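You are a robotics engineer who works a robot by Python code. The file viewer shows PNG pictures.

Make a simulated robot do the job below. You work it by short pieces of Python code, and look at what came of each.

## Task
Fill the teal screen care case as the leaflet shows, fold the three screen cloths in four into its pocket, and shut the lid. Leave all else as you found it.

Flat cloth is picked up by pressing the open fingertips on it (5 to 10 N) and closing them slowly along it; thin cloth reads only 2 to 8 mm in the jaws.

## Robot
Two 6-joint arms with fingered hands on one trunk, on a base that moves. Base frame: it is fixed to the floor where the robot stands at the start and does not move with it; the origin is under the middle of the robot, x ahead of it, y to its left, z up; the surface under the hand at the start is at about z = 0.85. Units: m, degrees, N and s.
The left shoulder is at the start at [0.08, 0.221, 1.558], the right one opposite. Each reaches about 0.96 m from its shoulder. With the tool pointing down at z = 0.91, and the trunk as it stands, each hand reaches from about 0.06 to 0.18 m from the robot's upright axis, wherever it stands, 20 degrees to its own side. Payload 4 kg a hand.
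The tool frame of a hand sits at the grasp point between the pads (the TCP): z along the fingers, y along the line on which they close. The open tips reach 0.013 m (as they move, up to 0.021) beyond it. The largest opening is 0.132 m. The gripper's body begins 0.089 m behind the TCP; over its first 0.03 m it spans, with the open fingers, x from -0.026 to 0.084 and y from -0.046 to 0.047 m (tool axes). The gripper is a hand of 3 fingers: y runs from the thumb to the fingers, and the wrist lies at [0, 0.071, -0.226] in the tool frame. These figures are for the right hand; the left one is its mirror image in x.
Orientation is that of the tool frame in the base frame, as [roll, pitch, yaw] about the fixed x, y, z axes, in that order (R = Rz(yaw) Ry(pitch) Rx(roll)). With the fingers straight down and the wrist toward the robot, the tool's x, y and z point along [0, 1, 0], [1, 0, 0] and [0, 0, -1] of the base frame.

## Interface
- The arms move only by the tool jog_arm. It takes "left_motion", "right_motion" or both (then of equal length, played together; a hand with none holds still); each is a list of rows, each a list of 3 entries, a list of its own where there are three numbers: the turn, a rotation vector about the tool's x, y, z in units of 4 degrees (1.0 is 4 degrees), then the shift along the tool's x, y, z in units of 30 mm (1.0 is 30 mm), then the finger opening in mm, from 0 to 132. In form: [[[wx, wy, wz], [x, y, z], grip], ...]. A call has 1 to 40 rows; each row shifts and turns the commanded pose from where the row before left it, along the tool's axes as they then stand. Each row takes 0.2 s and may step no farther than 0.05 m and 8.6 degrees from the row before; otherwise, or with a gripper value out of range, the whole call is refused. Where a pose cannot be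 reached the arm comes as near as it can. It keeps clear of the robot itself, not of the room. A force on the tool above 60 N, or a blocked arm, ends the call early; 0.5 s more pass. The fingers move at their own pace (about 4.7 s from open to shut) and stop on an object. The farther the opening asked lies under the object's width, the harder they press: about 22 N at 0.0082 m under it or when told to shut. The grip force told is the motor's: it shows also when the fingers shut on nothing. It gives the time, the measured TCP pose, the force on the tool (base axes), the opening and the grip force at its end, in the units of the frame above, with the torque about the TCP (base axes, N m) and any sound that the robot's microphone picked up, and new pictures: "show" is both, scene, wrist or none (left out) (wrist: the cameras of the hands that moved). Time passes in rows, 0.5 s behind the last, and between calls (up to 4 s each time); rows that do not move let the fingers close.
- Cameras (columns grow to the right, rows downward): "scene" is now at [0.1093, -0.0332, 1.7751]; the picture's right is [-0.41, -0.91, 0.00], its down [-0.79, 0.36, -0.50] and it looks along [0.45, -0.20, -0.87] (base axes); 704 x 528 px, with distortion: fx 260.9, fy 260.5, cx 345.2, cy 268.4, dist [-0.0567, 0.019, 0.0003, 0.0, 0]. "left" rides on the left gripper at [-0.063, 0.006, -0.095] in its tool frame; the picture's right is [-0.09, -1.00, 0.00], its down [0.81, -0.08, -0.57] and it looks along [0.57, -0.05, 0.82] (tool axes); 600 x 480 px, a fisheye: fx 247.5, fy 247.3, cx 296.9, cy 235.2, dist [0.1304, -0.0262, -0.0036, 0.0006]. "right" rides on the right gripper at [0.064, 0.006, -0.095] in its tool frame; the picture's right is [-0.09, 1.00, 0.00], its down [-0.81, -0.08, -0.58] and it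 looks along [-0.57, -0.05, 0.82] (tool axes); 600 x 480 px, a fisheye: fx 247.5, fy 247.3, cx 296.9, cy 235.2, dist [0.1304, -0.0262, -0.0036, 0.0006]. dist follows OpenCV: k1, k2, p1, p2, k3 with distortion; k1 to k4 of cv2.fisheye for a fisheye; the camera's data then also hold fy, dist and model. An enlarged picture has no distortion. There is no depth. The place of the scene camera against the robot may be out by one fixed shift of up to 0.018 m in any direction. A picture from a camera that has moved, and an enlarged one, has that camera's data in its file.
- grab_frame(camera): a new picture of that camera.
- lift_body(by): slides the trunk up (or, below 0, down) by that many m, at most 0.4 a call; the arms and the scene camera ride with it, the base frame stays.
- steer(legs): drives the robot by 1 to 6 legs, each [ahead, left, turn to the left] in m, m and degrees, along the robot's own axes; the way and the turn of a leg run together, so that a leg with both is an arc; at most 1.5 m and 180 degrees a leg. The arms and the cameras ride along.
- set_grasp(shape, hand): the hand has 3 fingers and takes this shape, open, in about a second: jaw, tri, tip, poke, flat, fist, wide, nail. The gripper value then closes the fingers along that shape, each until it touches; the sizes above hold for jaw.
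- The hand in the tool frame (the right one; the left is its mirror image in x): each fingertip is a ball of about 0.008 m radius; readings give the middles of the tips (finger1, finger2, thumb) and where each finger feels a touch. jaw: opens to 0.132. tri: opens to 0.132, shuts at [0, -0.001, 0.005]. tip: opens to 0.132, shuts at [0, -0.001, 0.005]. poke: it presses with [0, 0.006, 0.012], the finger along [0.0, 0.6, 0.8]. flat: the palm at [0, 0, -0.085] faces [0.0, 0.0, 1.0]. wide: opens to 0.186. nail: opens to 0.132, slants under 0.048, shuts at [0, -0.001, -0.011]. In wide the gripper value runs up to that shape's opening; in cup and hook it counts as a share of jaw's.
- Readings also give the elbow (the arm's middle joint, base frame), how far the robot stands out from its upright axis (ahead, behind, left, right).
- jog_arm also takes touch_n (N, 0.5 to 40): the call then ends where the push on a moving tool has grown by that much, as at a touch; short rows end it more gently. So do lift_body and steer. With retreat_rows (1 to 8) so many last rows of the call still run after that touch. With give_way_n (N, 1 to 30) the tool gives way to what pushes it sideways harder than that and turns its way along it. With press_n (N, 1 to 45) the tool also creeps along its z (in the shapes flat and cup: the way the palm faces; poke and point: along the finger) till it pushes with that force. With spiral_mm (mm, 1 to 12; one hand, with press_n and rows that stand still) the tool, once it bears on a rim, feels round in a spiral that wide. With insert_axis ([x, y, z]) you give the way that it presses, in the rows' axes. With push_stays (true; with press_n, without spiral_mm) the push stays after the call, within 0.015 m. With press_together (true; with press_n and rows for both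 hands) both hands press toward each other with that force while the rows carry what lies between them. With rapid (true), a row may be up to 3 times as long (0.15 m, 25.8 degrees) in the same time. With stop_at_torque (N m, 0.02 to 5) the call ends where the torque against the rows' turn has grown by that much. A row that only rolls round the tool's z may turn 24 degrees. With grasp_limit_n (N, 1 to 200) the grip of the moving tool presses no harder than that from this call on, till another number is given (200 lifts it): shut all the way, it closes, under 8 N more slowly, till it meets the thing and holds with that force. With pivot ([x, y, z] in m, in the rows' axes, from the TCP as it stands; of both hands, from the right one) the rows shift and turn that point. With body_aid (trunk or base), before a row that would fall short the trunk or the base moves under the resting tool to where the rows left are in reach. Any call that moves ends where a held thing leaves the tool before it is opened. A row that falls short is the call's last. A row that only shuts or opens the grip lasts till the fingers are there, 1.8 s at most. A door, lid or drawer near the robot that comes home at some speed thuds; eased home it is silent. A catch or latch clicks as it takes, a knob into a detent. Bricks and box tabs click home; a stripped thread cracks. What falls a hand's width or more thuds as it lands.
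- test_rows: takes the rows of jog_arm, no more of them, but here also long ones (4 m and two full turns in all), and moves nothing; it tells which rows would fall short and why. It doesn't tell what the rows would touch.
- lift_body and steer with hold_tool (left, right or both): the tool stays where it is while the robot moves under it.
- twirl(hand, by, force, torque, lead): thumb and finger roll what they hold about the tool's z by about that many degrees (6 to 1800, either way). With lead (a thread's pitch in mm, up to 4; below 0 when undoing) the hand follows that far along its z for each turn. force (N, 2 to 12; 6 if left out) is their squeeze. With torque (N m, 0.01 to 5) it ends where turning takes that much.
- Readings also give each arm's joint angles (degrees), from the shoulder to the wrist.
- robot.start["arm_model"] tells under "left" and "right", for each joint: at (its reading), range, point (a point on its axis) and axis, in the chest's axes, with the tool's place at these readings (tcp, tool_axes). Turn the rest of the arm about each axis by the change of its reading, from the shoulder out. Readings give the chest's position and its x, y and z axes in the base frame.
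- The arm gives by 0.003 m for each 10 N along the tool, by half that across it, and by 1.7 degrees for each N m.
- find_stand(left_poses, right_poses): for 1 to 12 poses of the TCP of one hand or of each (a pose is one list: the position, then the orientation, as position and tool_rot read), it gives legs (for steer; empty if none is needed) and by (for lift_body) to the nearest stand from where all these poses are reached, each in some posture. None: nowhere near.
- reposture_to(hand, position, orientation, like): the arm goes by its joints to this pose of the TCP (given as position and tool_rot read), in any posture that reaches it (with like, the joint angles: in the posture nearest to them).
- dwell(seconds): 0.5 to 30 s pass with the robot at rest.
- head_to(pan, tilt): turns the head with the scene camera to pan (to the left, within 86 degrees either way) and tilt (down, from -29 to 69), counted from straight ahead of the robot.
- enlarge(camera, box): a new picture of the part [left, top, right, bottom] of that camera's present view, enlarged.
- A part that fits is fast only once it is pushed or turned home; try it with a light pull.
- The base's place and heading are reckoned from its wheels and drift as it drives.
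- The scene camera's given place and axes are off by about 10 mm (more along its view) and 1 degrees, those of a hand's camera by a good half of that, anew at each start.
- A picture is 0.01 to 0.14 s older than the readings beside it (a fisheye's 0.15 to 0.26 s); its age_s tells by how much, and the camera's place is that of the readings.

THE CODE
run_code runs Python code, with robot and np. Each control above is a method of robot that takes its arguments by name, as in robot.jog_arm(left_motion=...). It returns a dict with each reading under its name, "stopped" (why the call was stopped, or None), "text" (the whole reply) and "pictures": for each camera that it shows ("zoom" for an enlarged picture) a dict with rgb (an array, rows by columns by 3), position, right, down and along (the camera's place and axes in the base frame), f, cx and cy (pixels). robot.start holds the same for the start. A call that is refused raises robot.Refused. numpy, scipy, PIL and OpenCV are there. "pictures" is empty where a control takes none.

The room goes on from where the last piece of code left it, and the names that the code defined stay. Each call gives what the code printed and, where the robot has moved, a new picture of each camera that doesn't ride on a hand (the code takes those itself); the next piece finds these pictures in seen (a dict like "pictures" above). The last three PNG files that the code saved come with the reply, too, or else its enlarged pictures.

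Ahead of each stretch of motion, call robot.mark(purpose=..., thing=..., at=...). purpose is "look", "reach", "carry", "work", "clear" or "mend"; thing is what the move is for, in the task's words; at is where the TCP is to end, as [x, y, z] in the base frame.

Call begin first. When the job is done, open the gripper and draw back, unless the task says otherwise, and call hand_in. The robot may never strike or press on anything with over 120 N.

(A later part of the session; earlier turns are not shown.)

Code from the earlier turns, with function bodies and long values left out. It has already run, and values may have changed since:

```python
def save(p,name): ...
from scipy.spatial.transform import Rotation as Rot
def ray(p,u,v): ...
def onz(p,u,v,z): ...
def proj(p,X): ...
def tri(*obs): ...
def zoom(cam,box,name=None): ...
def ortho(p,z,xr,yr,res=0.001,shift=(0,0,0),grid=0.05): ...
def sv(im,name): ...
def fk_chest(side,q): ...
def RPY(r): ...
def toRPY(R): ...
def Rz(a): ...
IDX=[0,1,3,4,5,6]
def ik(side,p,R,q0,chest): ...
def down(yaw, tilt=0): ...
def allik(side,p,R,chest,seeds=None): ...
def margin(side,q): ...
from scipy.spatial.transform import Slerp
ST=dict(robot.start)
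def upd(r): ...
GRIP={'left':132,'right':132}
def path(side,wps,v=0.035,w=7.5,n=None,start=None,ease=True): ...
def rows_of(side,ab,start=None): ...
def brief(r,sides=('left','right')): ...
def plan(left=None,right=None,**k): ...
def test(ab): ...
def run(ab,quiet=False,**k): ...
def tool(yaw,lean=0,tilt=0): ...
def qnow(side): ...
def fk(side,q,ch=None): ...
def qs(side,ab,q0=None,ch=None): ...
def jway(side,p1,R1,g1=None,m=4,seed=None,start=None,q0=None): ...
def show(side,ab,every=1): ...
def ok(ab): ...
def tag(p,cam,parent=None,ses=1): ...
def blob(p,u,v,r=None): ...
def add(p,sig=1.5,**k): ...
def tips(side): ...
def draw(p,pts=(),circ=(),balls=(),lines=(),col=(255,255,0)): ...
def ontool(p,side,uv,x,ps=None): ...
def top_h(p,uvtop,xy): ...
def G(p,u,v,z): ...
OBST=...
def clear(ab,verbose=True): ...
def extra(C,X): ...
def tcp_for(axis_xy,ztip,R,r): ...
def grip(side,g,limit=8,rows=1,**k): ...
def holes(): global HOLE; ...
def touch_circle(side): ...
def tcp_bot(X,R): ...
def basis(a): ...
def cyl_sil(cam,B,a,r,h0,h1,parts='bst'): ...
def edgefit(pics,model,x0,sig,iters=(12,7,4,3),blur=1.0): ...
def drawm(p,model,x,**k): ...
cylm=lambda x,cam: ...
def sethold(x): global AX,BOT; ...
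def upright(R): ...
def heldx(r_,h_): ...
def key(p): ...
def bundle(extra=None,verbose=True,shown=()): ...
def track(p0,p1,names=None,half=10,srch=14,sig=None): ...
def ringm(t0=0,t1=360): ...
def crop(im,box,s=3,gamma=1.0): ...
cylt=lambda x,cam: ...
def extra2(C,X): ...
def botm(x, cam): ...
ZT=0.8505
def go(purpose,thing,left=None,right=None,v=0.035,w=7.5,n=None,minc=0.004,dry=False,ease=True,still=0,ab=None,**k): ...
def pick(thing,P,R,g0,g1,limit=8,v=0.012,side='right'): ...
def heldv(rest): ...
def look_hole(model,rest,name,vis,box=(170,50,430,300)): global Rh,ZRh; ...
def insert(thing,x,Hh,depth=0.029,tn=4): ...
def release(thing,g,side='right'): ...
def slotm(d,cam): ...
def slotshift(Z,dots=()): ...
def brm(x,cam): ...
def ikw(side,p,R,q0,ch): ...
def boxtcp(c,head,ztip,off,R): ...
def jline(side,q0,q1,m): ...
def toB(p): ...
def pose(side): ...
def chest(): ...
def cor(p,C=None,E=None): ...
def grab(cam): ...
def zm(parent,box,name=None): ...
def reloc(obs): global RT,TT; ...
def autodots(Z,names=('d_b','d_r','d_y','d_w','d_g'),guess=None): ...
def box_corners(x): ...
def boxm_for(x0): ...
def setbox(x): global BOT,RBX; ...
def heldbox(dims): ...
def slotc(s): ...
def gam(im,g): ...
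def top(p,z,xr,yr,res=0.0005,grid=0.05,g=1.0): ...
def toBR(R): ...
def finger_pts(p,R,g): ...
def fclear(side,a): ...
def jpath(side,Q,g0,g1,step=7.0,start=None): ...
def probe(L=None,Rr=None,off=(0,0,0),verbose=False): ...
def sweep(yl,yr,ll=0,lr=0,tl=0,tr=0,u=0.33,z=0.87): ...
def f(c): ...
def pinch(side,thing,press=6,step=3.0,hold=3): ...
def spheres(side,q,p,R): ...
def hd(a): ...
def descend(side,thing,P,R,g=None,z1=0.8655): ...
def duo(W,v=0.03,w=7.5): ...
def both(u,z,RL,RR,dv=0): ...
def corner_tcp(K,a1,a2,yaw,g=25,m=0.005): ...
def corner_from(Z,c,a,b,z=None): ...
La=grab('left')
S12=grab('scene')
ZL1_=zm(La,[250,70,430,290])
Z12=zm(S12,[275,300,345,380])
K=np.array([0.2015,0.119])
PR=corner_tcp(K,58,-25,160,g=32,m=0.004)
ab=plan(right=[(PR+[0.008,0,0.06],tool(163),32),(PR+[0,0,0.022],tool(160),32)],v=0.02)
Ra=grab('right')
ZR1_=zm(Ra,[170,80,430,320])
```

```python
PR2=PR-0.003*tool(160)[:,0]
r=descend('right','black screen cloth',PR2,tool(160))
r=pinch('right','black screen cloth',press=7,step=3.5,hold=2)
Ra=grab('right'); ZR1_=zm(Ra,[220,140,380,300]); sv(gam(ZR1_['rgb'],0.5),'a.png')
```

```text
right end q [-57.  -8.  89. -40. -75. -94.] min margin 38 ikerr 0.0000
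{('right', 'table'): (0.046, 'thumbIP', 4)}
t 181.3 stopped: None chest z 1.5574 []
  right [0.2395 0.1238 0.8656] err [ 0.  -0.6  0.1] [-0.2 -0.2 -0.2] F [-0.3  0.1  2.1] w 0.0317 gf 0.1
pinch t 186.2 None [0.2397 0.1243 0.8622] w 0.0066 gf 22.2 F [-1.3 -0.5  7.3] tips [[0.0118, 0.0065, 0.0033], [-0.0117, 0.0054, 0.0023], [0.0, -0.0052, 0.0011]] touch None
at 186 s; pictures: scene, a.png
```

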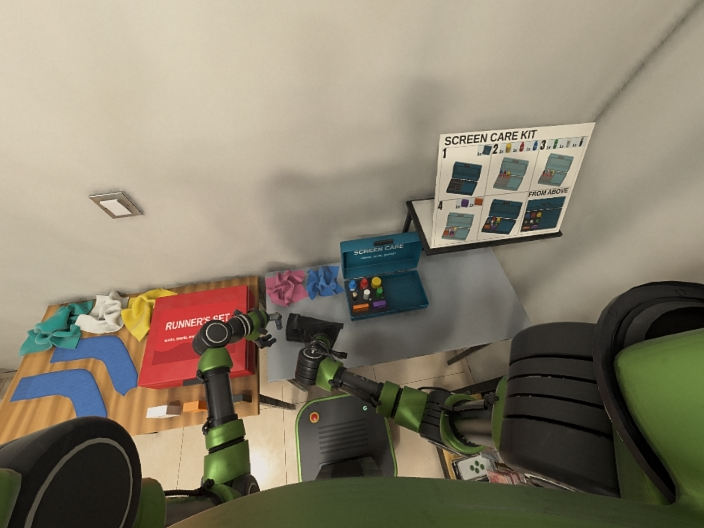

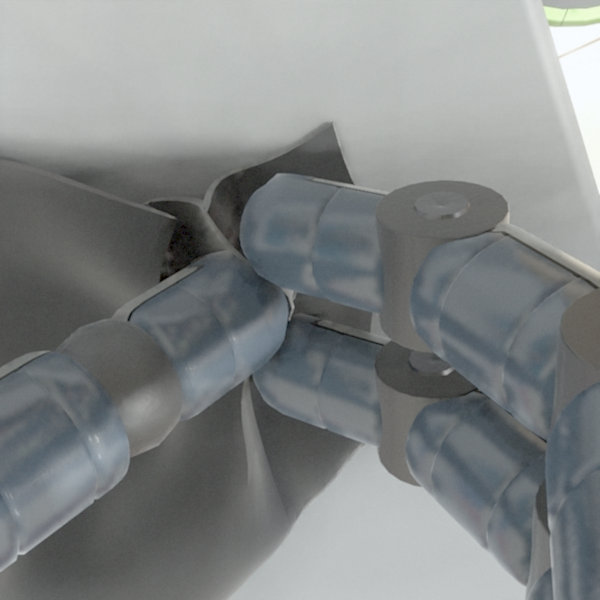

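```python
(pl_,Rl_),(pr_,Rr_)=pose('left'),pose('right')
r=go('work','black screen cloth',right=[(pr_+[0.012,-0.003,0.06],tool(165),0),([0.295,0.10,1.06],tool(180),0),([0.31,0.095,1.165],tool(188),0)],v=0.02,still=3)
S12=grab('scene'); Z12=zm(S12,[255,270,375,380]); sv(gam(Z12['rgb'],0.55),'a.png')
La=grab('left'); Ra=grab('right'); sv(np.hstack([gam(La['rgb'],0.6),gam(Ra['rgb'],0.6)]),'b.png')
```

```text
right end q [ -40.    0.  133.  -20.  -98. -157.] min margin 14 ikerr 0.0000
{}
t 190.6 stopped: None chest z 1.5574 []
  right [0.3098 0.0939 1.1628] err [-0.2 -1.1 -2.2] [0.2 0.  0.1] F [-0.3 -0.5  0.3] w 0.005 gf 22.1
at 191 s; pictures: scene, a.png, b.png
```

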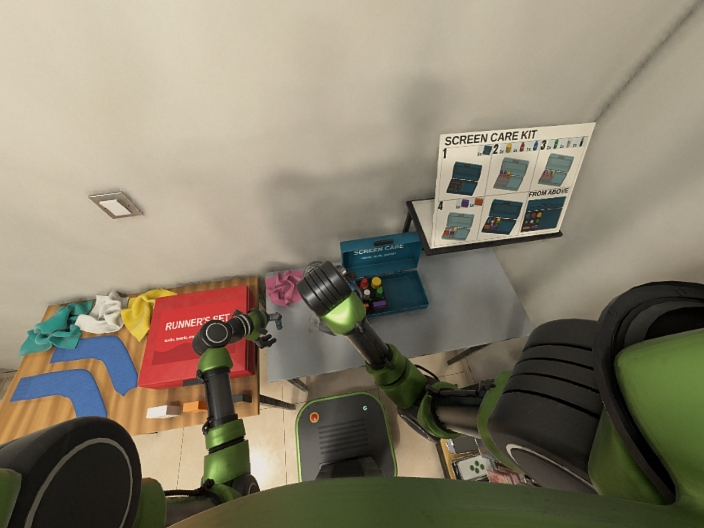

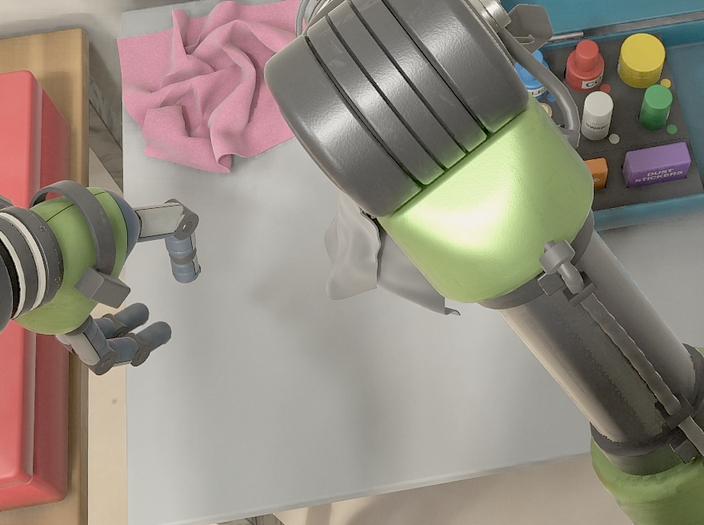

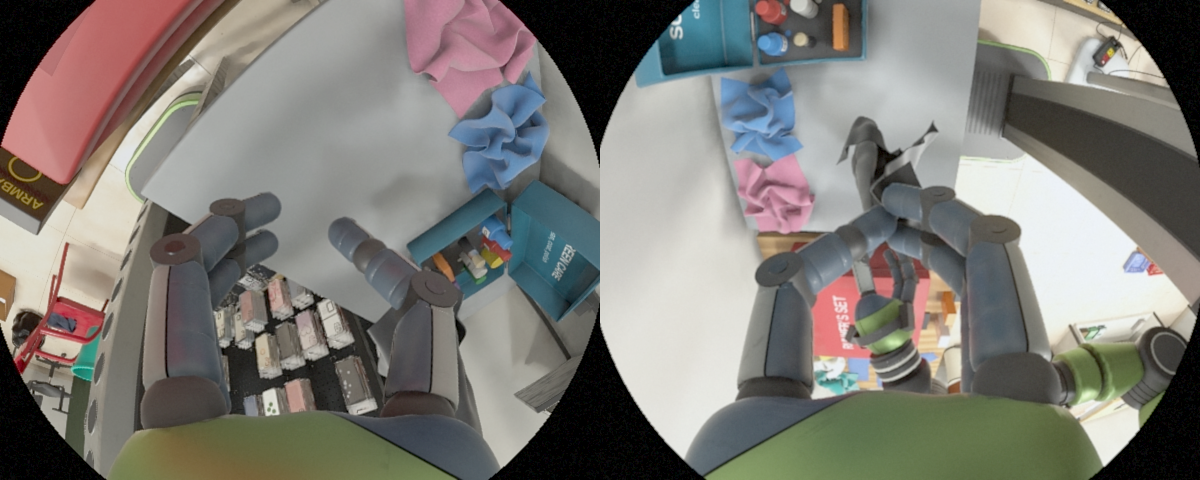

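```python
print(pose('left')[0], pose('right')[0], ST['right_grip_width'])
S12=grab('scene'); La=grab('left'); Ra=grab('right')
Z12=zm(S12,[295,295,350,345]); sv(gam(Z12['rgb'],0.7),'a.png')
ZR1_=zm(Ra,[220,100,360,230]); sv(gam(ZR1_['rgb'],0.55),'b.png')
ZL1_=zm(La,[340,280,500,440]); sv(gam(ZL1_['rgb'],0.55),'c.png')
```

```text
[0.3153 0.2646 0.972 ] [0.3098 0.0939 1.1628] 0.005
at 192 s; pictures: a.png, b.png, c.png
```

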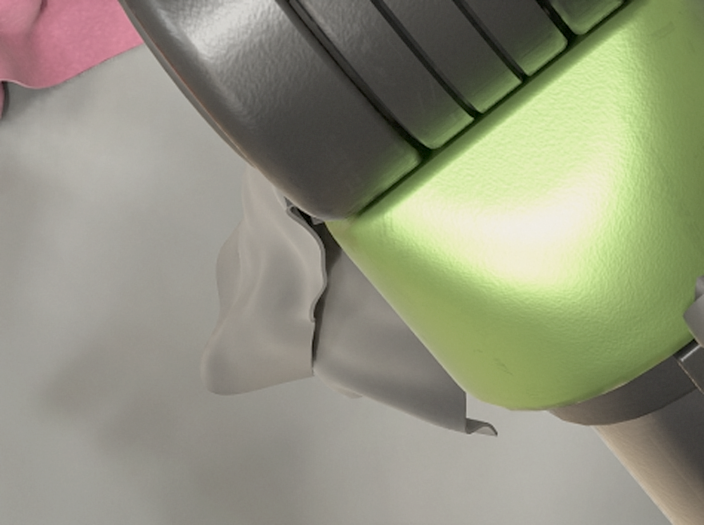

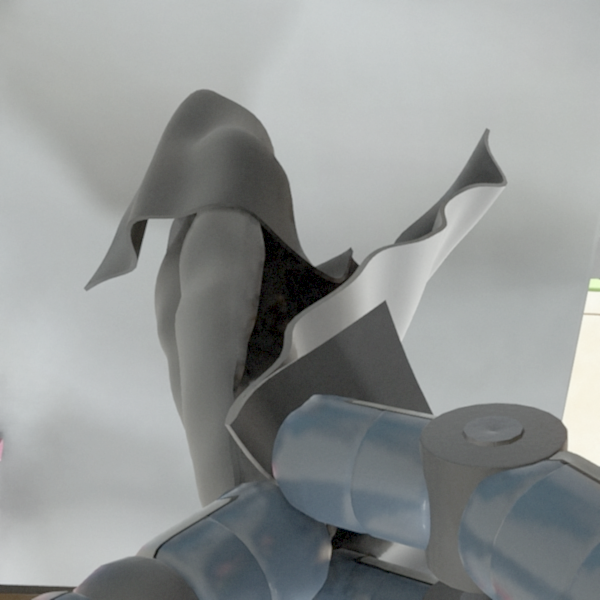

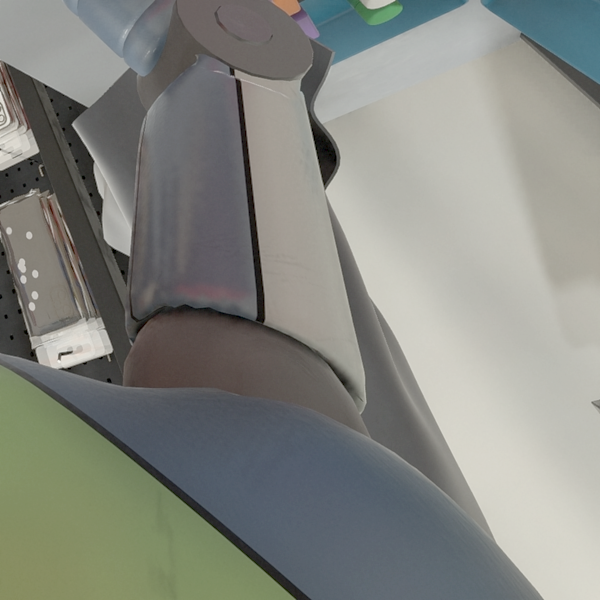

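```python
print('A scene+right',tri((cor(Z12),497,434),(cor(ZR1_),487,128)))
print('A all',tri((cor(Z12),497,434),(cor(ZR1_),487,128),(cor(ZL1_),72,123)))
print('kink',tri((cor(Z12),466,430),(cor(ZR1_),505,183)))
def epi(src,uv,dst,zs):
    q=cor(src); return [onz(q,*uv,z) for z in zs]
zs=np.arange(0.88,1.06,0.02)
for nm,uv in(('B',(85,290)),('C',(352,248)),('A',(487,128))):
    P_=epi(ZR1_,uv,None,zs); print(nm); print(np.c_[np.array(P_).round(3),proj(cor(Z12),P_).round(0),proj(cor(ZL1_),P_).round(0)])
```

```text
A scene+right (array([0.2647, 0.0692, 0.9934]), [0.001, 0.001])
A all (array([0.2669, 0.0712, 0.9678]), [0.0055, 0.0067, 0.0031])
kink (array([0.2617, 0.0782, 1.0134]), [0.0011, 0.0011])
B
[[   0.399    0.155    0.88   212.     189.     178.    -249.   ]
 [   0.394    0.148    0.9    225.     178.     199.    -206.   ]
 [   0.39     0.141    0.92   239.     166.     222.    -159.   ]
 [   0.385    0.135    0.94   253.     154.     246.    -109.   ]
 [   0.381    0.128    0.96   268.     141.     273.     -54.   ]
 [   0.376    0.122    0.98   284.     128.     302.       4.   ]
 [   0.372    0.115    1.     300.     114.     333.      68.   ]
 [   0.367    0.109    1.02   317.      99.     367.     138.   ]
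 [   0.363    0.102    1.04   334.      84.     405.     214.   ]
 [   0.358    0.095    1.06   353.      68.     446.     298.   ]]
C
[[  0.293   0.133   0.88  303.    474.     -6.    -88.   ]
 [  0.294   0.128   0.9   314.    453.     14.    -54.   ]
 [  0.295   0.122   0.92  325.    430.     36.    -18.   ]
 [  0.296   0.117   0.94  337.    407.     60.     22.   ]
 [  0.297   0.111   0.96  349.    383.     86.     65.   ]
 [  0.298   0.106   0.98  361.    358.    114.    111.   ]
 [  0.299   0.1     1.    374.    332.    145.    163.   ]
 [  0.299   0.095   1.02  388.    305.    179.    220.   ]
 [  0.3     0.089   1.04  402.    277.    217.    282.   ]
 [  0.301   0.084   1.06  416.    247.    259.    352.   ]]
A
[[  0.246   0.088   0.88  454.    593.    -34.    -10.   ]
 [  0.25    0.085   0.9   460.    567.    -16.     18.   ]
 [  0.253   0.082   0.92  466.    540.      4.     49.   ]
 [  0.256   0.079   0.94  472.    512.     25.     82.   ]
 [  0.259   0.076   0.96  479.    483.     48.    119.   ]
 [  0.263   0.072   0.98  485.    453.     74.    159.   ]
 [  0.266   0.069   1.    492.    422.    102.    203.   ]
 [  0.269   0.066   1.02  499.    389.    133.    252.   ]
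 [  0.273   0.063   1.04  507.    355.    168.    306.   ]
 [  0.276   0.06    1.06  515.    320.    207.    367.   ]]
at 192 s; pictures: none, as the robot has not moved
```

```python
ZR2_=zm(Ra,[228,110,308,190]); ZL2_=zm(La,[425,280,485,360])
sv(np.hstack([gam(ZR2_['rgb'],0.5),gam(ZL2_['rgb'],0.5)]),'a.png')
print(tri((cor(ZR1_),85,290),(cor(ZL1_),335,50)),tri((cor(ZR1_),140,220),(cor(ZL1_),338,160)),tri((cor(ZR1_),135,265),(cor(ZL1_),315,105)))
for yaw,ln in((140,50),(130,50),(150,45),(120,60),(140,70)):
    R=tool(yaw,ln); P=np.array([0.373,0.117,0.995]); q,e=ik('left',P-0.05*R[:,2],R,qnow('left'),chest()); print(yaw,ln,np.round(q[IDX]),round(e,4),R[:,2])
```

```text
(array([0.3742, 0.1167, 0.9955]), [0.0014, 0.0014]) (array([0.3543, 0.0907, 1.0195]), [0.0021, 0.0021]) (array([0.3587, 0.1061, 1.0053]), [0.002, 0.002])
140 50 [ -0.  11.  81.  60. -84. 157.] 0.0 [-0.4924 -0.5868 -0.6428]
130 50 [ -2.  17.  72.  61. -90. 151.] 0.0 [-0.5868 -0.4924 -0.6428]
150 45 [ -1.   4.  93.  54. -77. 164.] 0.0 [-0.3536 -0.6124 -0.7071]
120 60 [ -3.  30.  45.  65. -96. 141.] 0.0 [-0.75  -0.433 -0.5  ]
140 70 [  4.  21.  53.  75. -88. 151.] 0.0 [-0.604  -0.7198 -0.342 ]
at 192 s; pictures: a.png
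```

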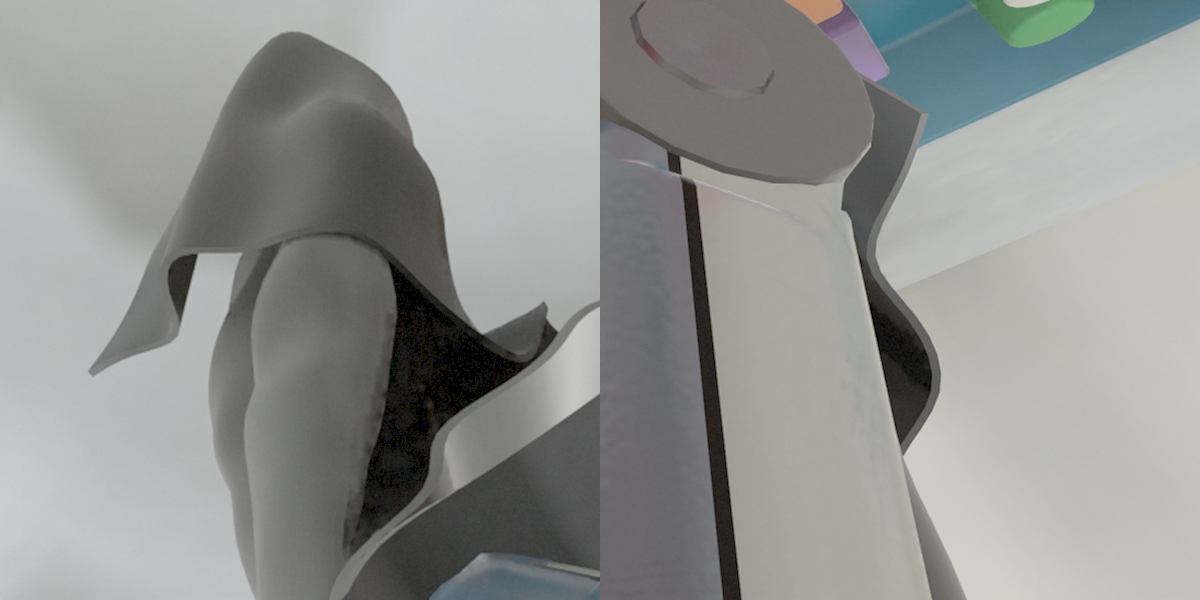

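```python
for uv in[(313,375),(313,320),(325,275),(210,390),(203,360),(355,396)]:
    P_=epi(Z12,uv,None,np.arange(0.94,1.13,0.02)); print(uv); print(np.c_[np.array(P_).round(3),proj(cor(ZL1_),P_).round(0),proj(cor(ZR1_),P_).round(0)][::1])
ZL3_=zm(La,[355,305,415,385]); Z12b=zm(S12,[305,308,335,335])
sv(np.hstack([gam(ZL3_['rgb'],0.7)[:525],gam(Z12b['rgb'],1.0)]),'a.png')
```

```text
(313, 375)
[[  0.308   0.123   0.94   77.      4.    315.    266.   ]
 [  0.301   0.122   0.96   85.     53.    335.    282.   ]
 [  0.295   0.121   0.98   94.    106.    358.    300.   ]
 [  0.289   0.12    1.    104.    165.    383.    320.   ]
 [  0.282   0.119   1.02  114.    231.    411.    343.   ]
 [  0.276   0.118   1.04  126.    304.    443.    369.   ]
 [  0.27    0.117   1.06  140.    387.    479.    399.   ]
 [  0.263   0.116   1.08  155.    480.    522.    434.   ]
 [  0.257   0.114   1.1   173.    586.    572.    475.   ]
 [  0.251   0.113   1.12  193.    709.    632.    523.   ]]
(313, 320)
[[  0.326   0.121   0.94  116.    -15.    262.    257.   ]
 [  0.319   0.12    0.96  125.     34.    280.    273.   ]
 [  0.312   0.119   0.98  135.     88.    301.    291.   ]
 [  0.305   0.118   1.    146.    148.    324.    311.   ]
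 [  0.299   0.117   1.02  158.    214.    350.    334.   ]
 [  0.292   0.116   1.04  172.    289.    380.    360.   ]
 [  0.285   0.115   1.06  187.    373.    414.    390.   ]
 [  0.278   0.114   1.08  205.    468.    453.    424.   ]
 [  0.272   0.113   1.1   225.    577.    500.    465.   ]
 [  0.265   0.112   1.12  248.    702.    555.    513.   ]]
(325, 275)
[[  0.34    0.116   0.94  152.    -28.    218.    238.   ]
 [  0.333   0.115   0.96  161.     21.    235.    254.   ]
 [  0.326   0.114   0.98  172.     76.    255.    271.   ]
 [  0.319   0.113   1.    184.    135.    276.    291.   ]
 [  0.312   0.112   1.02  198.    202.    301.    313.   ]
 [  0.305   0.111   1.04  213.    277.    329.    339.   ]
 [  0.297   0.11    1.06  230.    360.    361.    368.   ]
 [  0.29    0.109   1.08  249.    456.    399.    402.   ]
 [  0.283   0.108   1.1   271.    565.    443.    442.   ]
 [  0.276   0.108   1.12  296.    690.    496.    489.   ]]
(210, 390)
[[  0.308   0.156   0.94   44.    -25.    311.    360.   ]
 [  0.302   0.154   0.96   52.     28.    329.    378.   ]
 [  0.295   0.152   0.98   60.     86.    350.    398.   ]
 [  0.289   0.151   1.     70.    151.    373.    420.   ]
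 [  0.283   0.149   1.02   81.    223.    399.    445.   ]
 [  0.276   0.147   1.04   93.    304.    429.    473.   ]
 [  0.27    0.145   1.06  107.    396.    463.    506.   ]
 [  0.264   0.143   1.08  123.    501.    501.    543.   ]
 [  0.257   0.141   1.1   141.    622.    547.    586.   ]
 [  0.251   0.139   1.12  162.    763.    600.    638.   ]]
(203, 360)
[[  0.318   0.158   0.94   64.    -40.    282.    362.   ]
 [  0.311   0.156   0.96   73.     14.    300.    380.   ]
 [  0.305   0.154   0.98   83.     73.    320.    400.   ]
 [  0.298   0.152   1.     93.    139.    342.    423.   ]
 [  0.292   0.15    1.02  105.    212.    367.    448.   ]
 [  0.285   0.148   1.04  118.    295.    395.    476.   ]
 [  0.279   0.146   1.06  133.    388.    427.    509.   ]
 [  0.272   0.144   1.08  151.    496.    464.    546.   ]
 [  0.265   0.142   1.1   171.    619.    508.    589.   ]
 [  0.259   0.141   1.12  194.    764.    559.    641.   ]]
(355, 396)
[[  0.299   0.111   0.94   71.     23.    344.    228.   ]
 [  0.293   0.11    0.96   79.     70.    365.    244.   ]
 [  0.286   0.109   0.98   87.    121.    389.    261.   ]
 [  0.28    0.108   1.     96.    178.    416.    280.   ]
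 [  0.274   0.108   1.02  106.    241.    446.    302.   ]
 [  0.268   0.107   1.04  117.    311.    480.    327.   ]
 [  0.262   0.106   1.06  130.    390.    520.    356.   ]
 [  0.256   0.105   1.08  144.    478.    566.    389.   ]
 [  0.25    0.104   1.1   160.    579.    620.    429.   ]
 [  0.244   0.104   1.12  178.    694.    684.    476.   ]]
at 192 s; pictures: a.png
```

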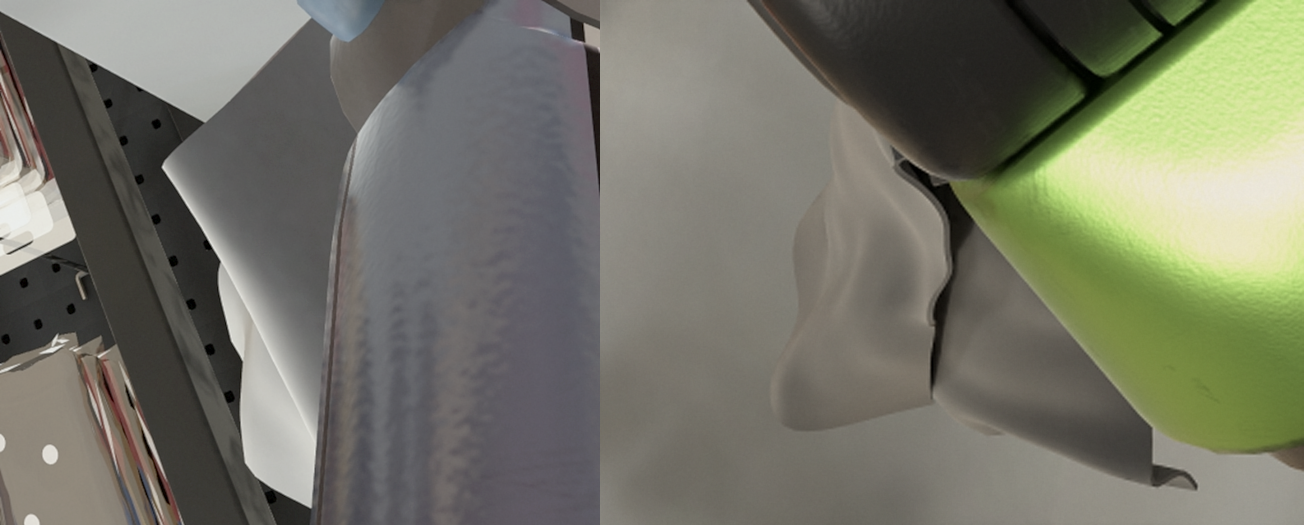

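```python
def line3(p1,a1,b1,p2,a2,b2):
    n=[np.cross(ray(cor(p),*a)[1],ray(cor(p),*b)[1]) for p,a,b in((p1,a1,b1),(p2,a2,b2))]
    n=[x/np.linalg.norm(x) for x in n]; d=np.cross(*n); s=np.linalg.norm(d); d/=s
    B_=tri((cor(p1),*a1),(cor(p2),*a2))[0]; e=proj(cor(p1),B_+0.005*d)[0]-proj(cor(p1),B_)[0]
    return d*np.sign(e@(np.array(b1)-np.array(a1))),s
Bc,res=tri((cor(ZR2_),91,375),(cor(ZL2_),324,112)); print(Bc,res)
d1,s1=line3(ZR2_,(91,375),(150,352),ZL2_,(324,112),(300,180)); d2,s2=line3(ZR2_,(91,375),(140,295),ZL2_,(324,112),(265,80))
print(d1,s1,d2,s2,np.degrees(np.arccos(d1@d2))); nB=np.cross(d1,d2); nB/=np.linalg.norm(nB); print('normal',nB,'bisector',(d1+d2)/np.linalg.norm(d1+d2))
```

```text
[0.3738 0.1167 0.9957] [0.0012, 0.0012]
[-0.7374 -0.4334  0.518 ] 0.975459888025404 [-0.3073 -0.448  -0.8395] 0.7850511191604062 90.80834572770863
normal [ 0.596  -0.7784  0.1972] bisector [-0.744  -0.6277 -0.229 ]
at 192 s; pictures: none, as the robot has not moved
```

```python
def Rzy(z,y):
    z=np.array(z,float); z/=np.linalg.norm(z); y=np.array(y,float); y-=z*(y@z); y/=np.linalg.norm(y); return np.c_[np.cross(y,z),y,z]
bis=(d1+d2)/np.linalg.norm(d1+d2); zB=bis*0.8+d2*0.5; RB=Rzy(zB,-nB); print(RB)
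PB=Bc+0.018*bis-0.005*RB[:,2]
r=go('reach','black screen cloth (free corner)',left=[([0.385,0.235,1.02],Slerp([0,1],Rot.from_matrix([pose('left')[1],RB]))(0.6).as_matrix(),24),(PB-0.05*RB[:,2],RB,22)],v=0.022,still=2,dry=True)
ab=plan(left=[([0.385,0.235,1.02],Slerp([0,1],Rot.from_matrix([pose('left')[1],RB]))(0.6).as_matrix(),24),(PB-0.05*RB[:,2],RB,22),(PB,RB,22)],v=0.022); ab['right']=[(*pose('right'),0)]*len(ab['left']); clear(ab)
```

```text
[[-0.5084 -0.596  -0.6215]
 [-0.1757  0.7784 -0.6027]
 [ 0.843  -0.1972 -0.5004]]
left end q [  1.  20.  59.  74. -93. 139.] min margin 20 ikerr 0.0000
{}
NOT RUN 0.072 13
left end q [ -3.  16.  61.  75. -89. 138.] min margin 20 ikerr 0.0000
right end q [ -40.   -0.  133.  -20.  -97. -157.] min margin 14 ikerr 0.0000
{}
at 192 s; pictures: scene
```

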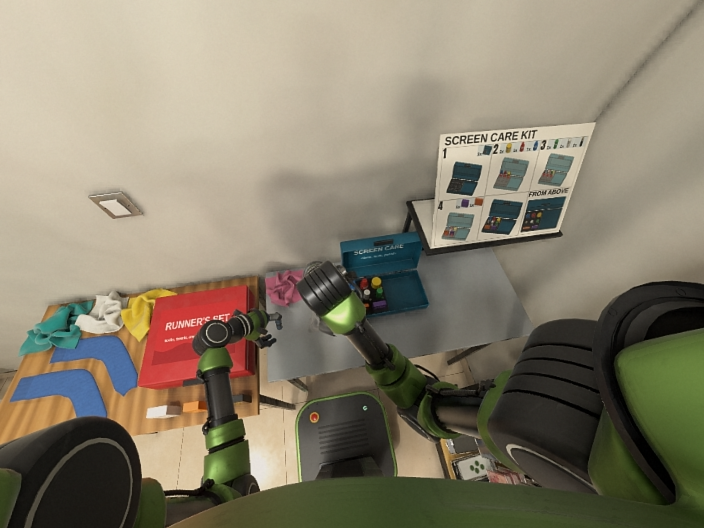

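```python
print(pose('left'), pose('right'))
```

```text
(array([0.3153, 0.2646, 0.972 ]), array([[-0.7127, -0.7   ,  0.0447],
       [-0.6849,  0.6808, -0.2596],
       [ 0.1513, -0.2156, -0.9647]])) (array([0.3098, 0.0939, 1.1628]), array([[ 0.1402, -0.9901, -0.0005],
       [-0.9901, -0.1402,  0.0035],
       [-0.0035,  0.    , -1.    ]]))
at 192 s; pictures: none, as the robot has not moved
```

```python
S=grab('scene'); Z=zm(S,[240,250,400,400]); Lc=grab('left'); Rc=grab('right')
sv(draw({**Z,'rgb':gam(Z['rgb'],0.6)},pts=[Bc,PB]),'a.png'); sv(draw({**Lc,'rgb':gam(Lc['rgb'],0.6)},pts=[Bc,PB]),'b.png'); save(S,'c.png')
print(Bc,PB,RB)
print(OBST)
```

```text
[0.3738 0.1167 0.9957] [0.3635 0.1084 0.994 ] [[-0.5084 -0.596  -0.6215]
 [-0.1757  0.7784 -0.6027]
 [ 0.843  -0.1972 -0.5004]]
{'shelf': ([0.405, -0.685, 1.136], [0.64, -0.222, 1.5]), 'lid': ([0.535, -0.295, 0.89], [0.63, 0.008, 1.06]), 'wall': ([0.63, -2, 0], [1, 2, 3]), 'rack': ([-1, -1, 0], [0.06, -0.43, 2]), 'rwall': ([-1, -1, 0], [1, -0.71, 2]), 'table': ([0.185, -0.67, 0.8], [0.62, 0.315, 0.8505]), 'case': ([0.35, -0.293, 0.83], [0.51, 0.005, 0.892]), 'redbox': ([0.27, 0.345, 0.8], [0.6, 0.75, 0.93])}
at 192 s; pictures: a.png, b.png, c.png
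```

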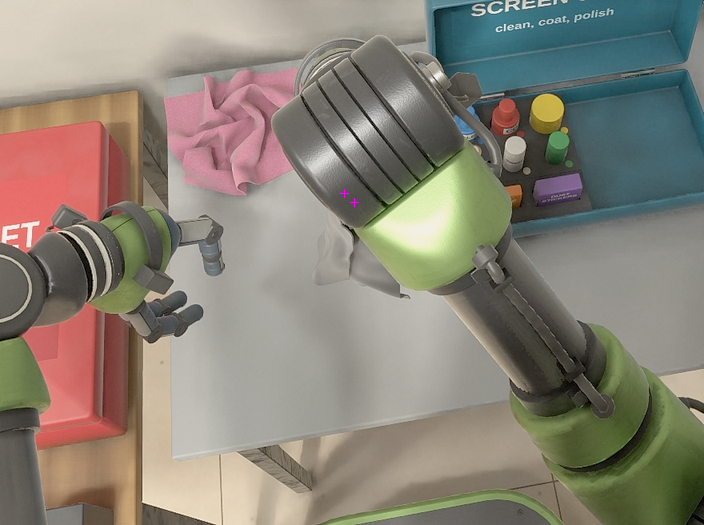

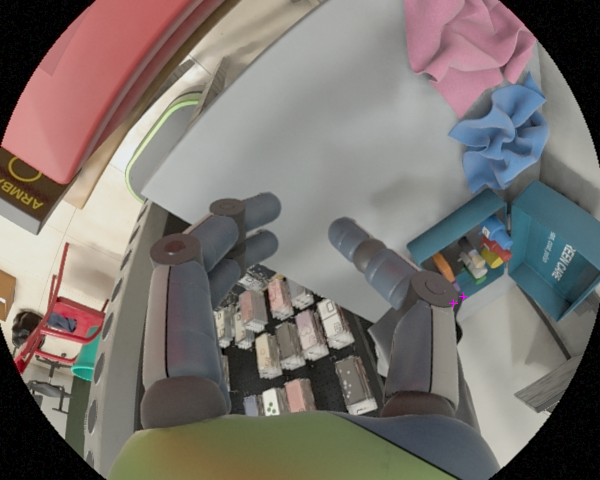

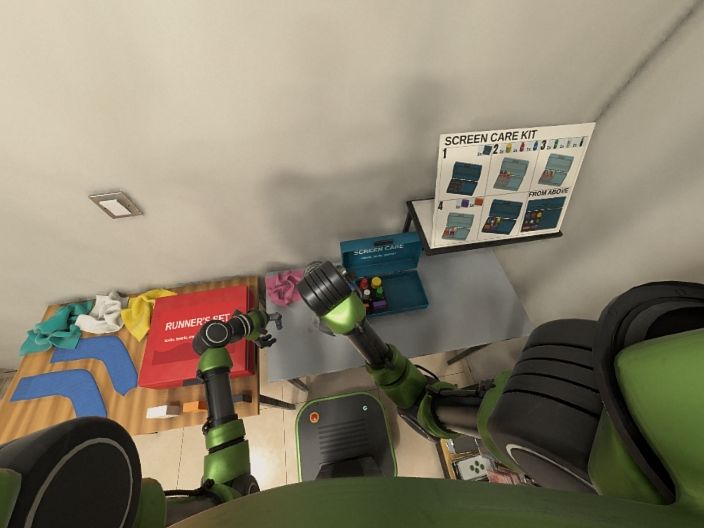

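```python
Rm=Slerp([0,1],Rot.from_matrix([pose('left')[1],RB]))(0.6).as_matrix()
r=go('reach','black screen cloth',left=[([0.385,0.235,1.02],Rm,24),(PB-0.05*RB[:,2],RB,22)],v=0.022,still=2)
Lc=grab('left'); Rc=grab('right'); S=grab('scene')
ZL=zm(Lc,[170,130,430,340])
sv(draw({**Lc,'rgb':gam(Lc['rgb'],0.6)},pts=[Bc,PB]),'a.png'); sv(draw({**ZL,'rgb':gam(ZL['rgb'],0.6)},pts=[Bc,PB]),'b.png'); sv(draw({**Rc,'rgb':gam(Rc['rgb'],0.6)},pts=[Bc,PB]),'c.png')
```

```text
left end q [  1.  20.  59.  74. -93. 139.] min margin 20 ikerr 0.0000
{}
t 195.1 stopped: None chest z 1.5574 []
  left [0.3943 0.1383 1.0199] err [-0.3 -0.2  0.8] [-0.1 -0.1 -0.1] F [-0.6 -0.5 -0.5] w 0.0224 gf 0.1
at 195 s; pictures: scene, a.png, b.png, c.png
```

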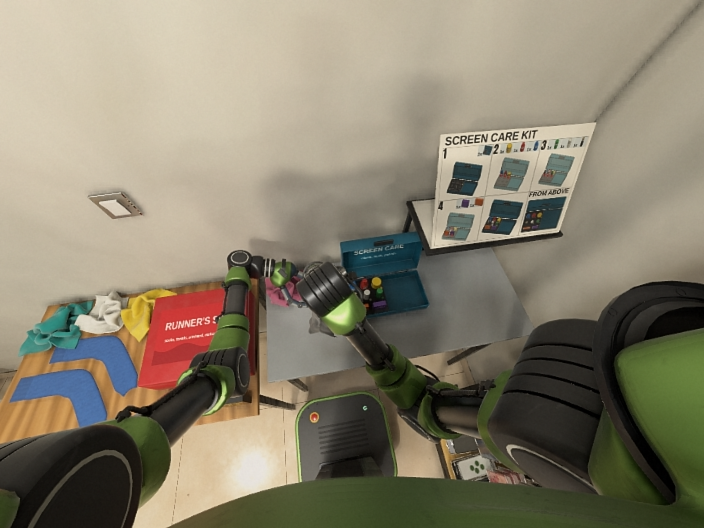

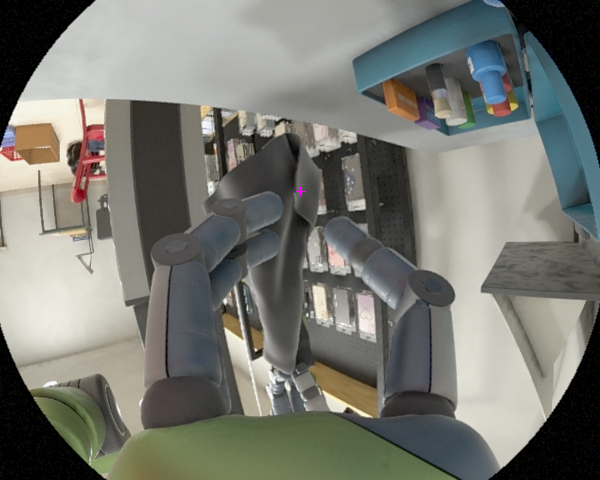

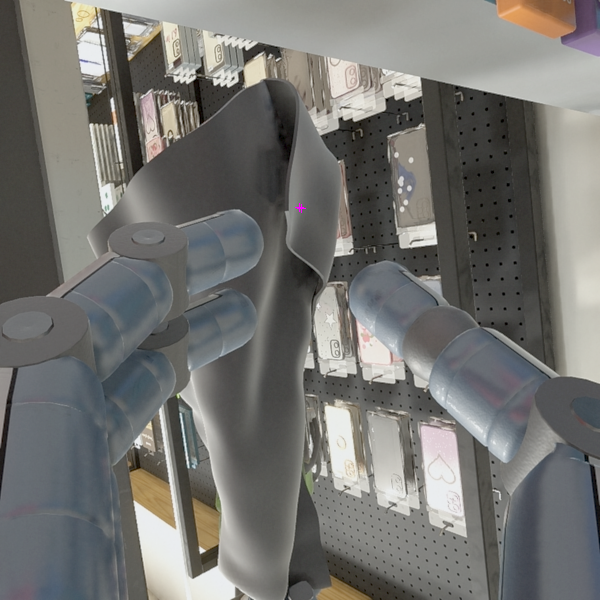

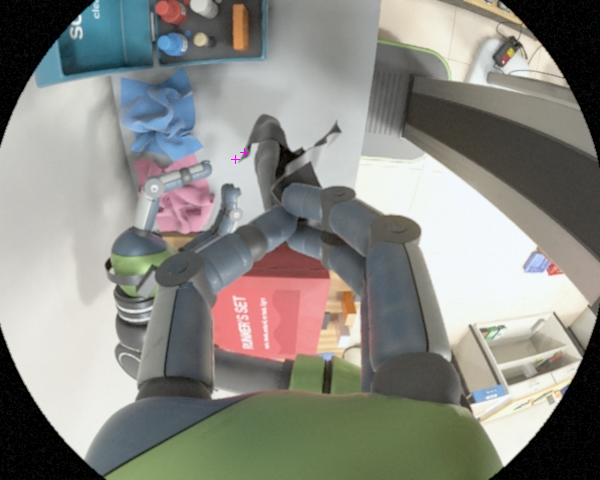

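```python
print(pose('left')[0],pose('right')[0])
Lc=grab('left'); Rc=grab('right')
ZL=zm(Lc,[250,130,360,240]); ZR=zm(Rc,[200,100,310,210])
sv(draw({**ZL,'rgb':gam(ZL['rgb'],0.6)},pts=[Bc,PB]),'a.png'); sv(draw({**ZR,'rgb':gam(ZR['rgb'],0.7)},pts=[Bc,PB]),'b.png')
print(proj(cor(ZL),Bc),proj(cor(ZL),PB),proj(cor(ZR),Bc),proj(cor(ZR),PB))
```

```text
[0.3943 0.1383 1.0199] [0.3096 0.094  1.1628]
[[278.8184 345.3385]] [[273.0196 342.6999]] [[218.8492 341.6181]] [[262.1291 305.0922]]
at 195 s; pictures: a.png, b.png
```

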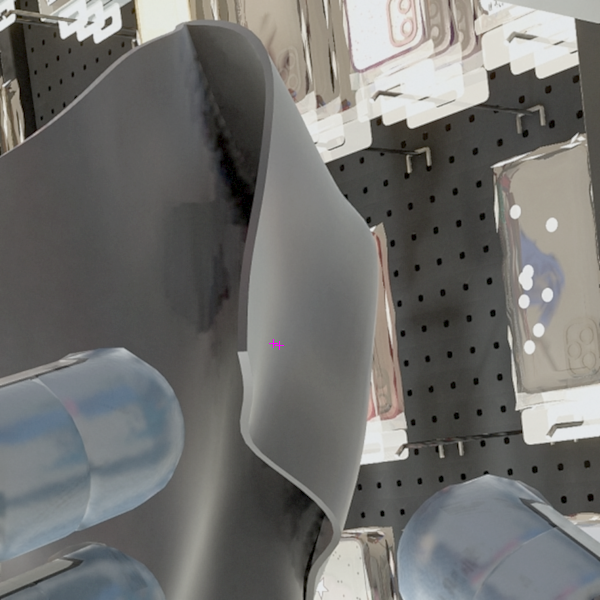

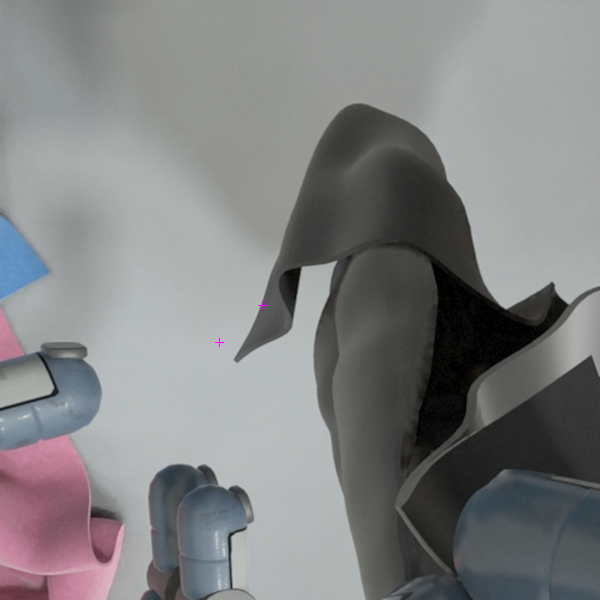

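```python
Bn,e=tri((cor(ZL),242,352),(cor(ZR),236,361)); print(Bn,e,Bn-Bc, RB.T@(Bn-Bc))
PB2=PB+(Bn-Bc)
h=0.011+0.008
def tipballs(P,R,g,side='left'):
    h=g/2000+0.008
    return [(P+R@np.array(c),0.008) for c in([0.012,h,0.005],[-0.012,h,0.005],[0,-h,0.004])]
sv(draw({**ZL,'rgb':gam(ZL['rgb'],0.6)},pts=[Bn,PB2],balls=tipballs(PB2,RB,22)),'a.png'); sv(draw({**ZR,'rgb':gam(ZR['rgb'],0.7)},pts=[Bn,PB2],balls=tipballs(PB2,RB,22)),'b.png')
```

```text
[0.3706 0.1205 0.996 ] [0.0005, 0.0005] [-0.0032  0.0038  0.0003] [ 0.0013  0.0048 -0.0004]
at 195 s; pictures: a.png, b.png
```

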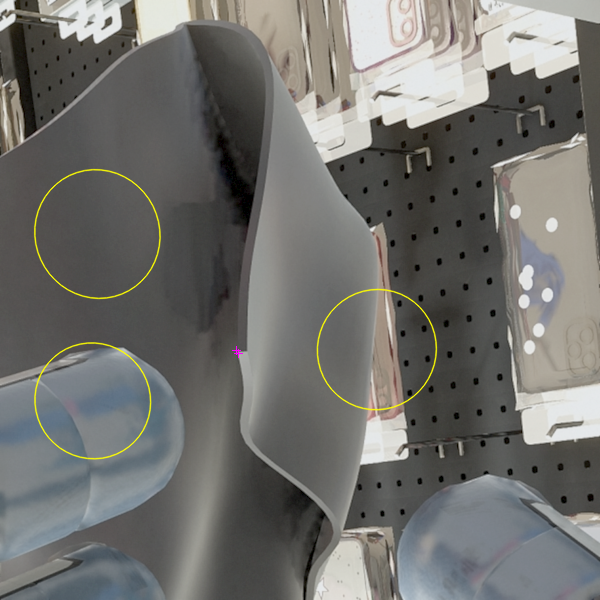

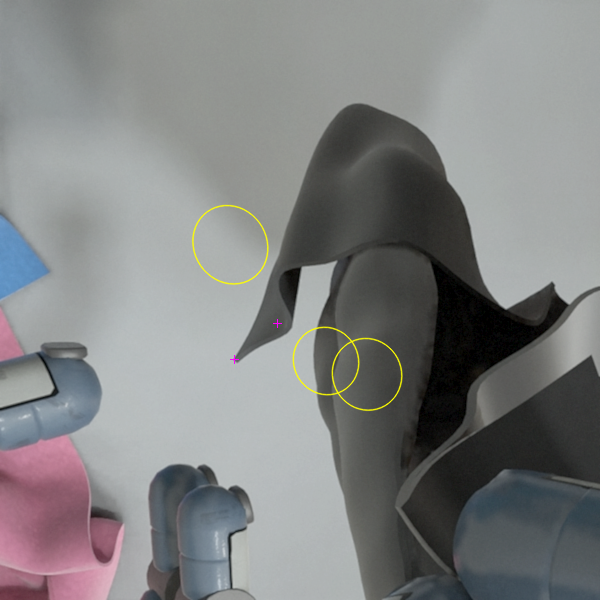

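```python
PB3=PB+0.3*(Bn-Bc)
r=go('reach','black screen cloth',left=[(PB3,RB,20)],v=0.012,still=1)
Lc=grab('left'); Rc=grab('right')
ZL=zm(Lc,[220,140,380,300]); ZR=zm(Rc,[200,100,310,210])
sv(gam(ZL['rgb'],0.6),'a.png'); sv(gam(ZR['rgb'],0.7),'b.png')
```

```text
left end q [ -3.  15.  62.  75. -89. 138.] min margin 22 ikerr 0.0000
{}
t 197.1 stopped: None chest z 1.5574 []
  left [0.3625 0.1097 0.994 ] err [-0.1  0.2 -0.1] [-0.  -0.2 -0. ] F [-0.4 -0.3 -0.6] w 0.0205 gf 0.1
at 197 s; pictures: scene, a.png, b.png
```

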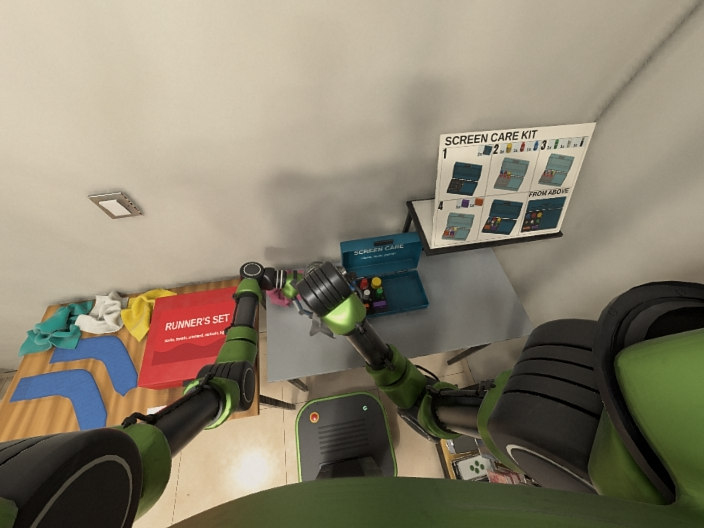

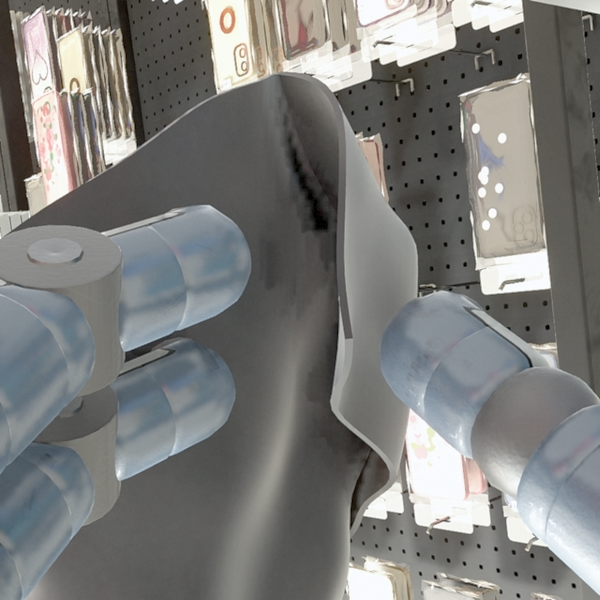

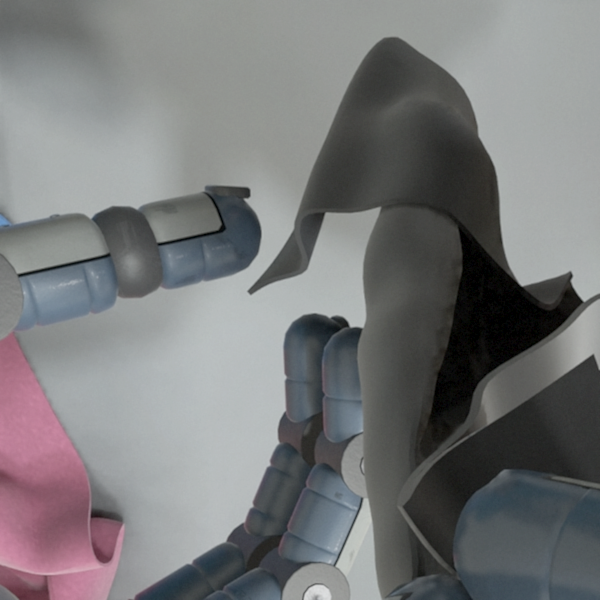

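```python
Bn,e=tri((cor(ZL),347,338),(cor(ZR),250,293)); p,R=pose('left'); print(Bn,e,R.T@(Bn-p))
for a,b in (((335,405),(303,270)),((385,490),(305,213))):
    X,e=tri((cor(ZL),*a),(cor(ZR),*b)); print(X,e,R.T@(X-p))
print((tips('left')-p)@R)
```

```text
[0.3669 0.1057 0.9926] [0.0006, 0.0006] [-0.0028 -0.0055  0.0004]
[0.3528 0.0968 1.0044] [0.0008, 0.0008] [ 0.016  -0.0064  0.0086]
[0.3484 0.0817 1.0226] [0.0001, 0.0001] [ 0.0362 -0.0192  0.0113]
[[-0.0124  0.0177  0.0051]
 [ 0.0117  0.0189  0.0053]
 [-0.     -0.019   0.0038]]
at 197 s; pictures: none, as the robot has not moved
```

```python
p,R=pose('left')
r=go('reach','black screen cloth',left=[(p+R@np.array([0.001,-0.005,0.005]),RB,12)],v=0.004,still=3)
Lc=grab('left'); Rc=grab('right')
ZL=zm(Lc,[220,140,380,300]); ZR=zm(Rc,[200,100,310,210])
sv(gam(ZL['rgb'],0.6),'a.png'); sv(gam(ZR['rgb'],0.7),'b.png')
```

```text
left end q [ -4.  15.  62.  75. -88. 138.] min margin 26 ikerr 0.0000
{}
t 198.8 stopped: None chest z 1.5574 []
  left [0.3621 0.1024 0.9934] err [ 0.3 -0.3  0.1] [-0.  -0.2 -0. ] F [-0.4  0.3 -1.3] w 0.0063 gf 1.5
at 199 s; pictures: scene, a.png, b.png
```

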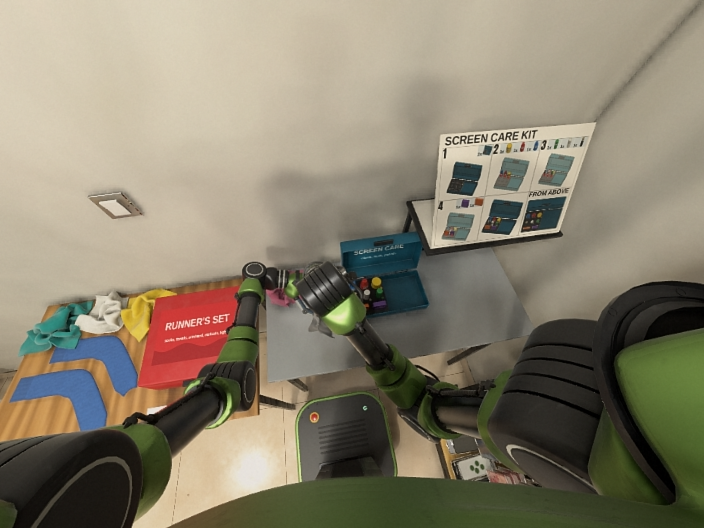

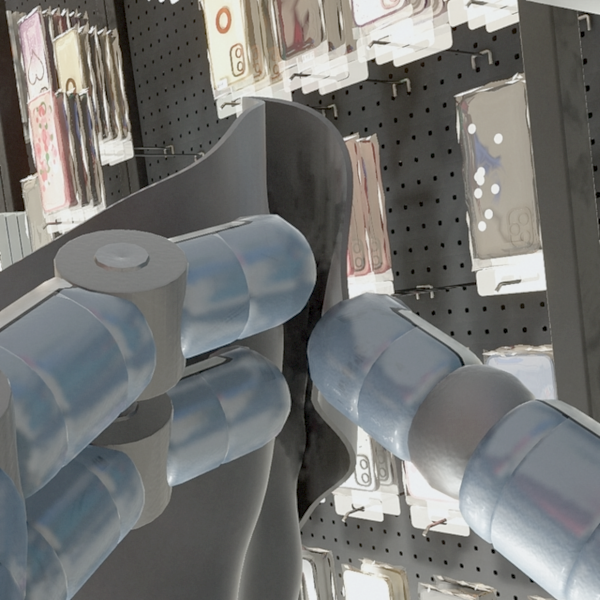

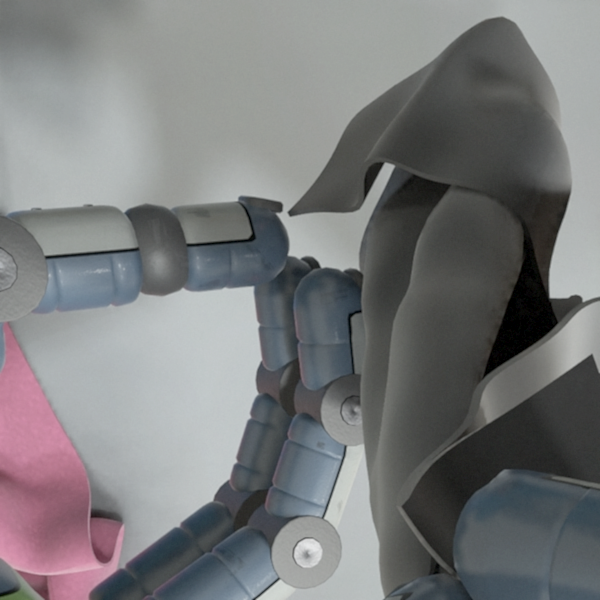

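```python
print(GRIP, pose('left')[0])
B0=np.array([0.3706,0.1205,0.996])
for dy in (-15,-25,-35,-45):
  for el in (30,40):
    zh=-136+dy; z=np.r_[np.cos(np.radians(el))*hd(zh)[:2],-np.sin(np.radians(el))]
    R=Rzy(z,hd(zh-90))
    P=B0+0.012*z
    q,e=ik('left',P,R,qnow('left'),chest()); 
    ab=plan(left=[(P-0.035*z,R,24),(P,R,24)],v=0.02); ab['right']=[(pose('right')[0],pose('right')[1],0)]*len(ab['left'])
    print(dy,el,np.round(q[IDX]),round(e,4),clear(ab,False),probe(L=[(P-0.035*z,R),(P,R)]))
```

```text
{'left': 12.0, 'right': 0.0} [0.3621 0.1024 0.9934]
-15 30 [ -6.  22.  53.  65. -94. 142.] 0.0 0.052 ok
-15 40 [ -8.  17.  66.  60. -92. 143.] 0.0 0.074 ok
-25 30 [ -8.  29.  42.  62. -99. 135.] 0.0 0.026 ok
-25 40 [-10.  22.  59.  58. -97. 137.] 0.0 0.05 ok
-35 30 [ -11.   37.   27.   58. -102.  126.] 0.0 0.009 ok
-35 40 [ -12.   27.   51.   56. -102.  130.] 0.0 0.03 ok
-45 30 [ -14.   46.   12.   52. -102.  116.] 0.0079 0.007 left hand would fall short: row 1, 2 (row 1: the arm is stretched; short by 0.009 m and 9.0 degrees; the last pose is in reach with the trunk moved by
-45 40 [ -14.   32.   43.   52. -106.  123.] 0.0 0.016 ok
at 199 s; pictures: scene
```

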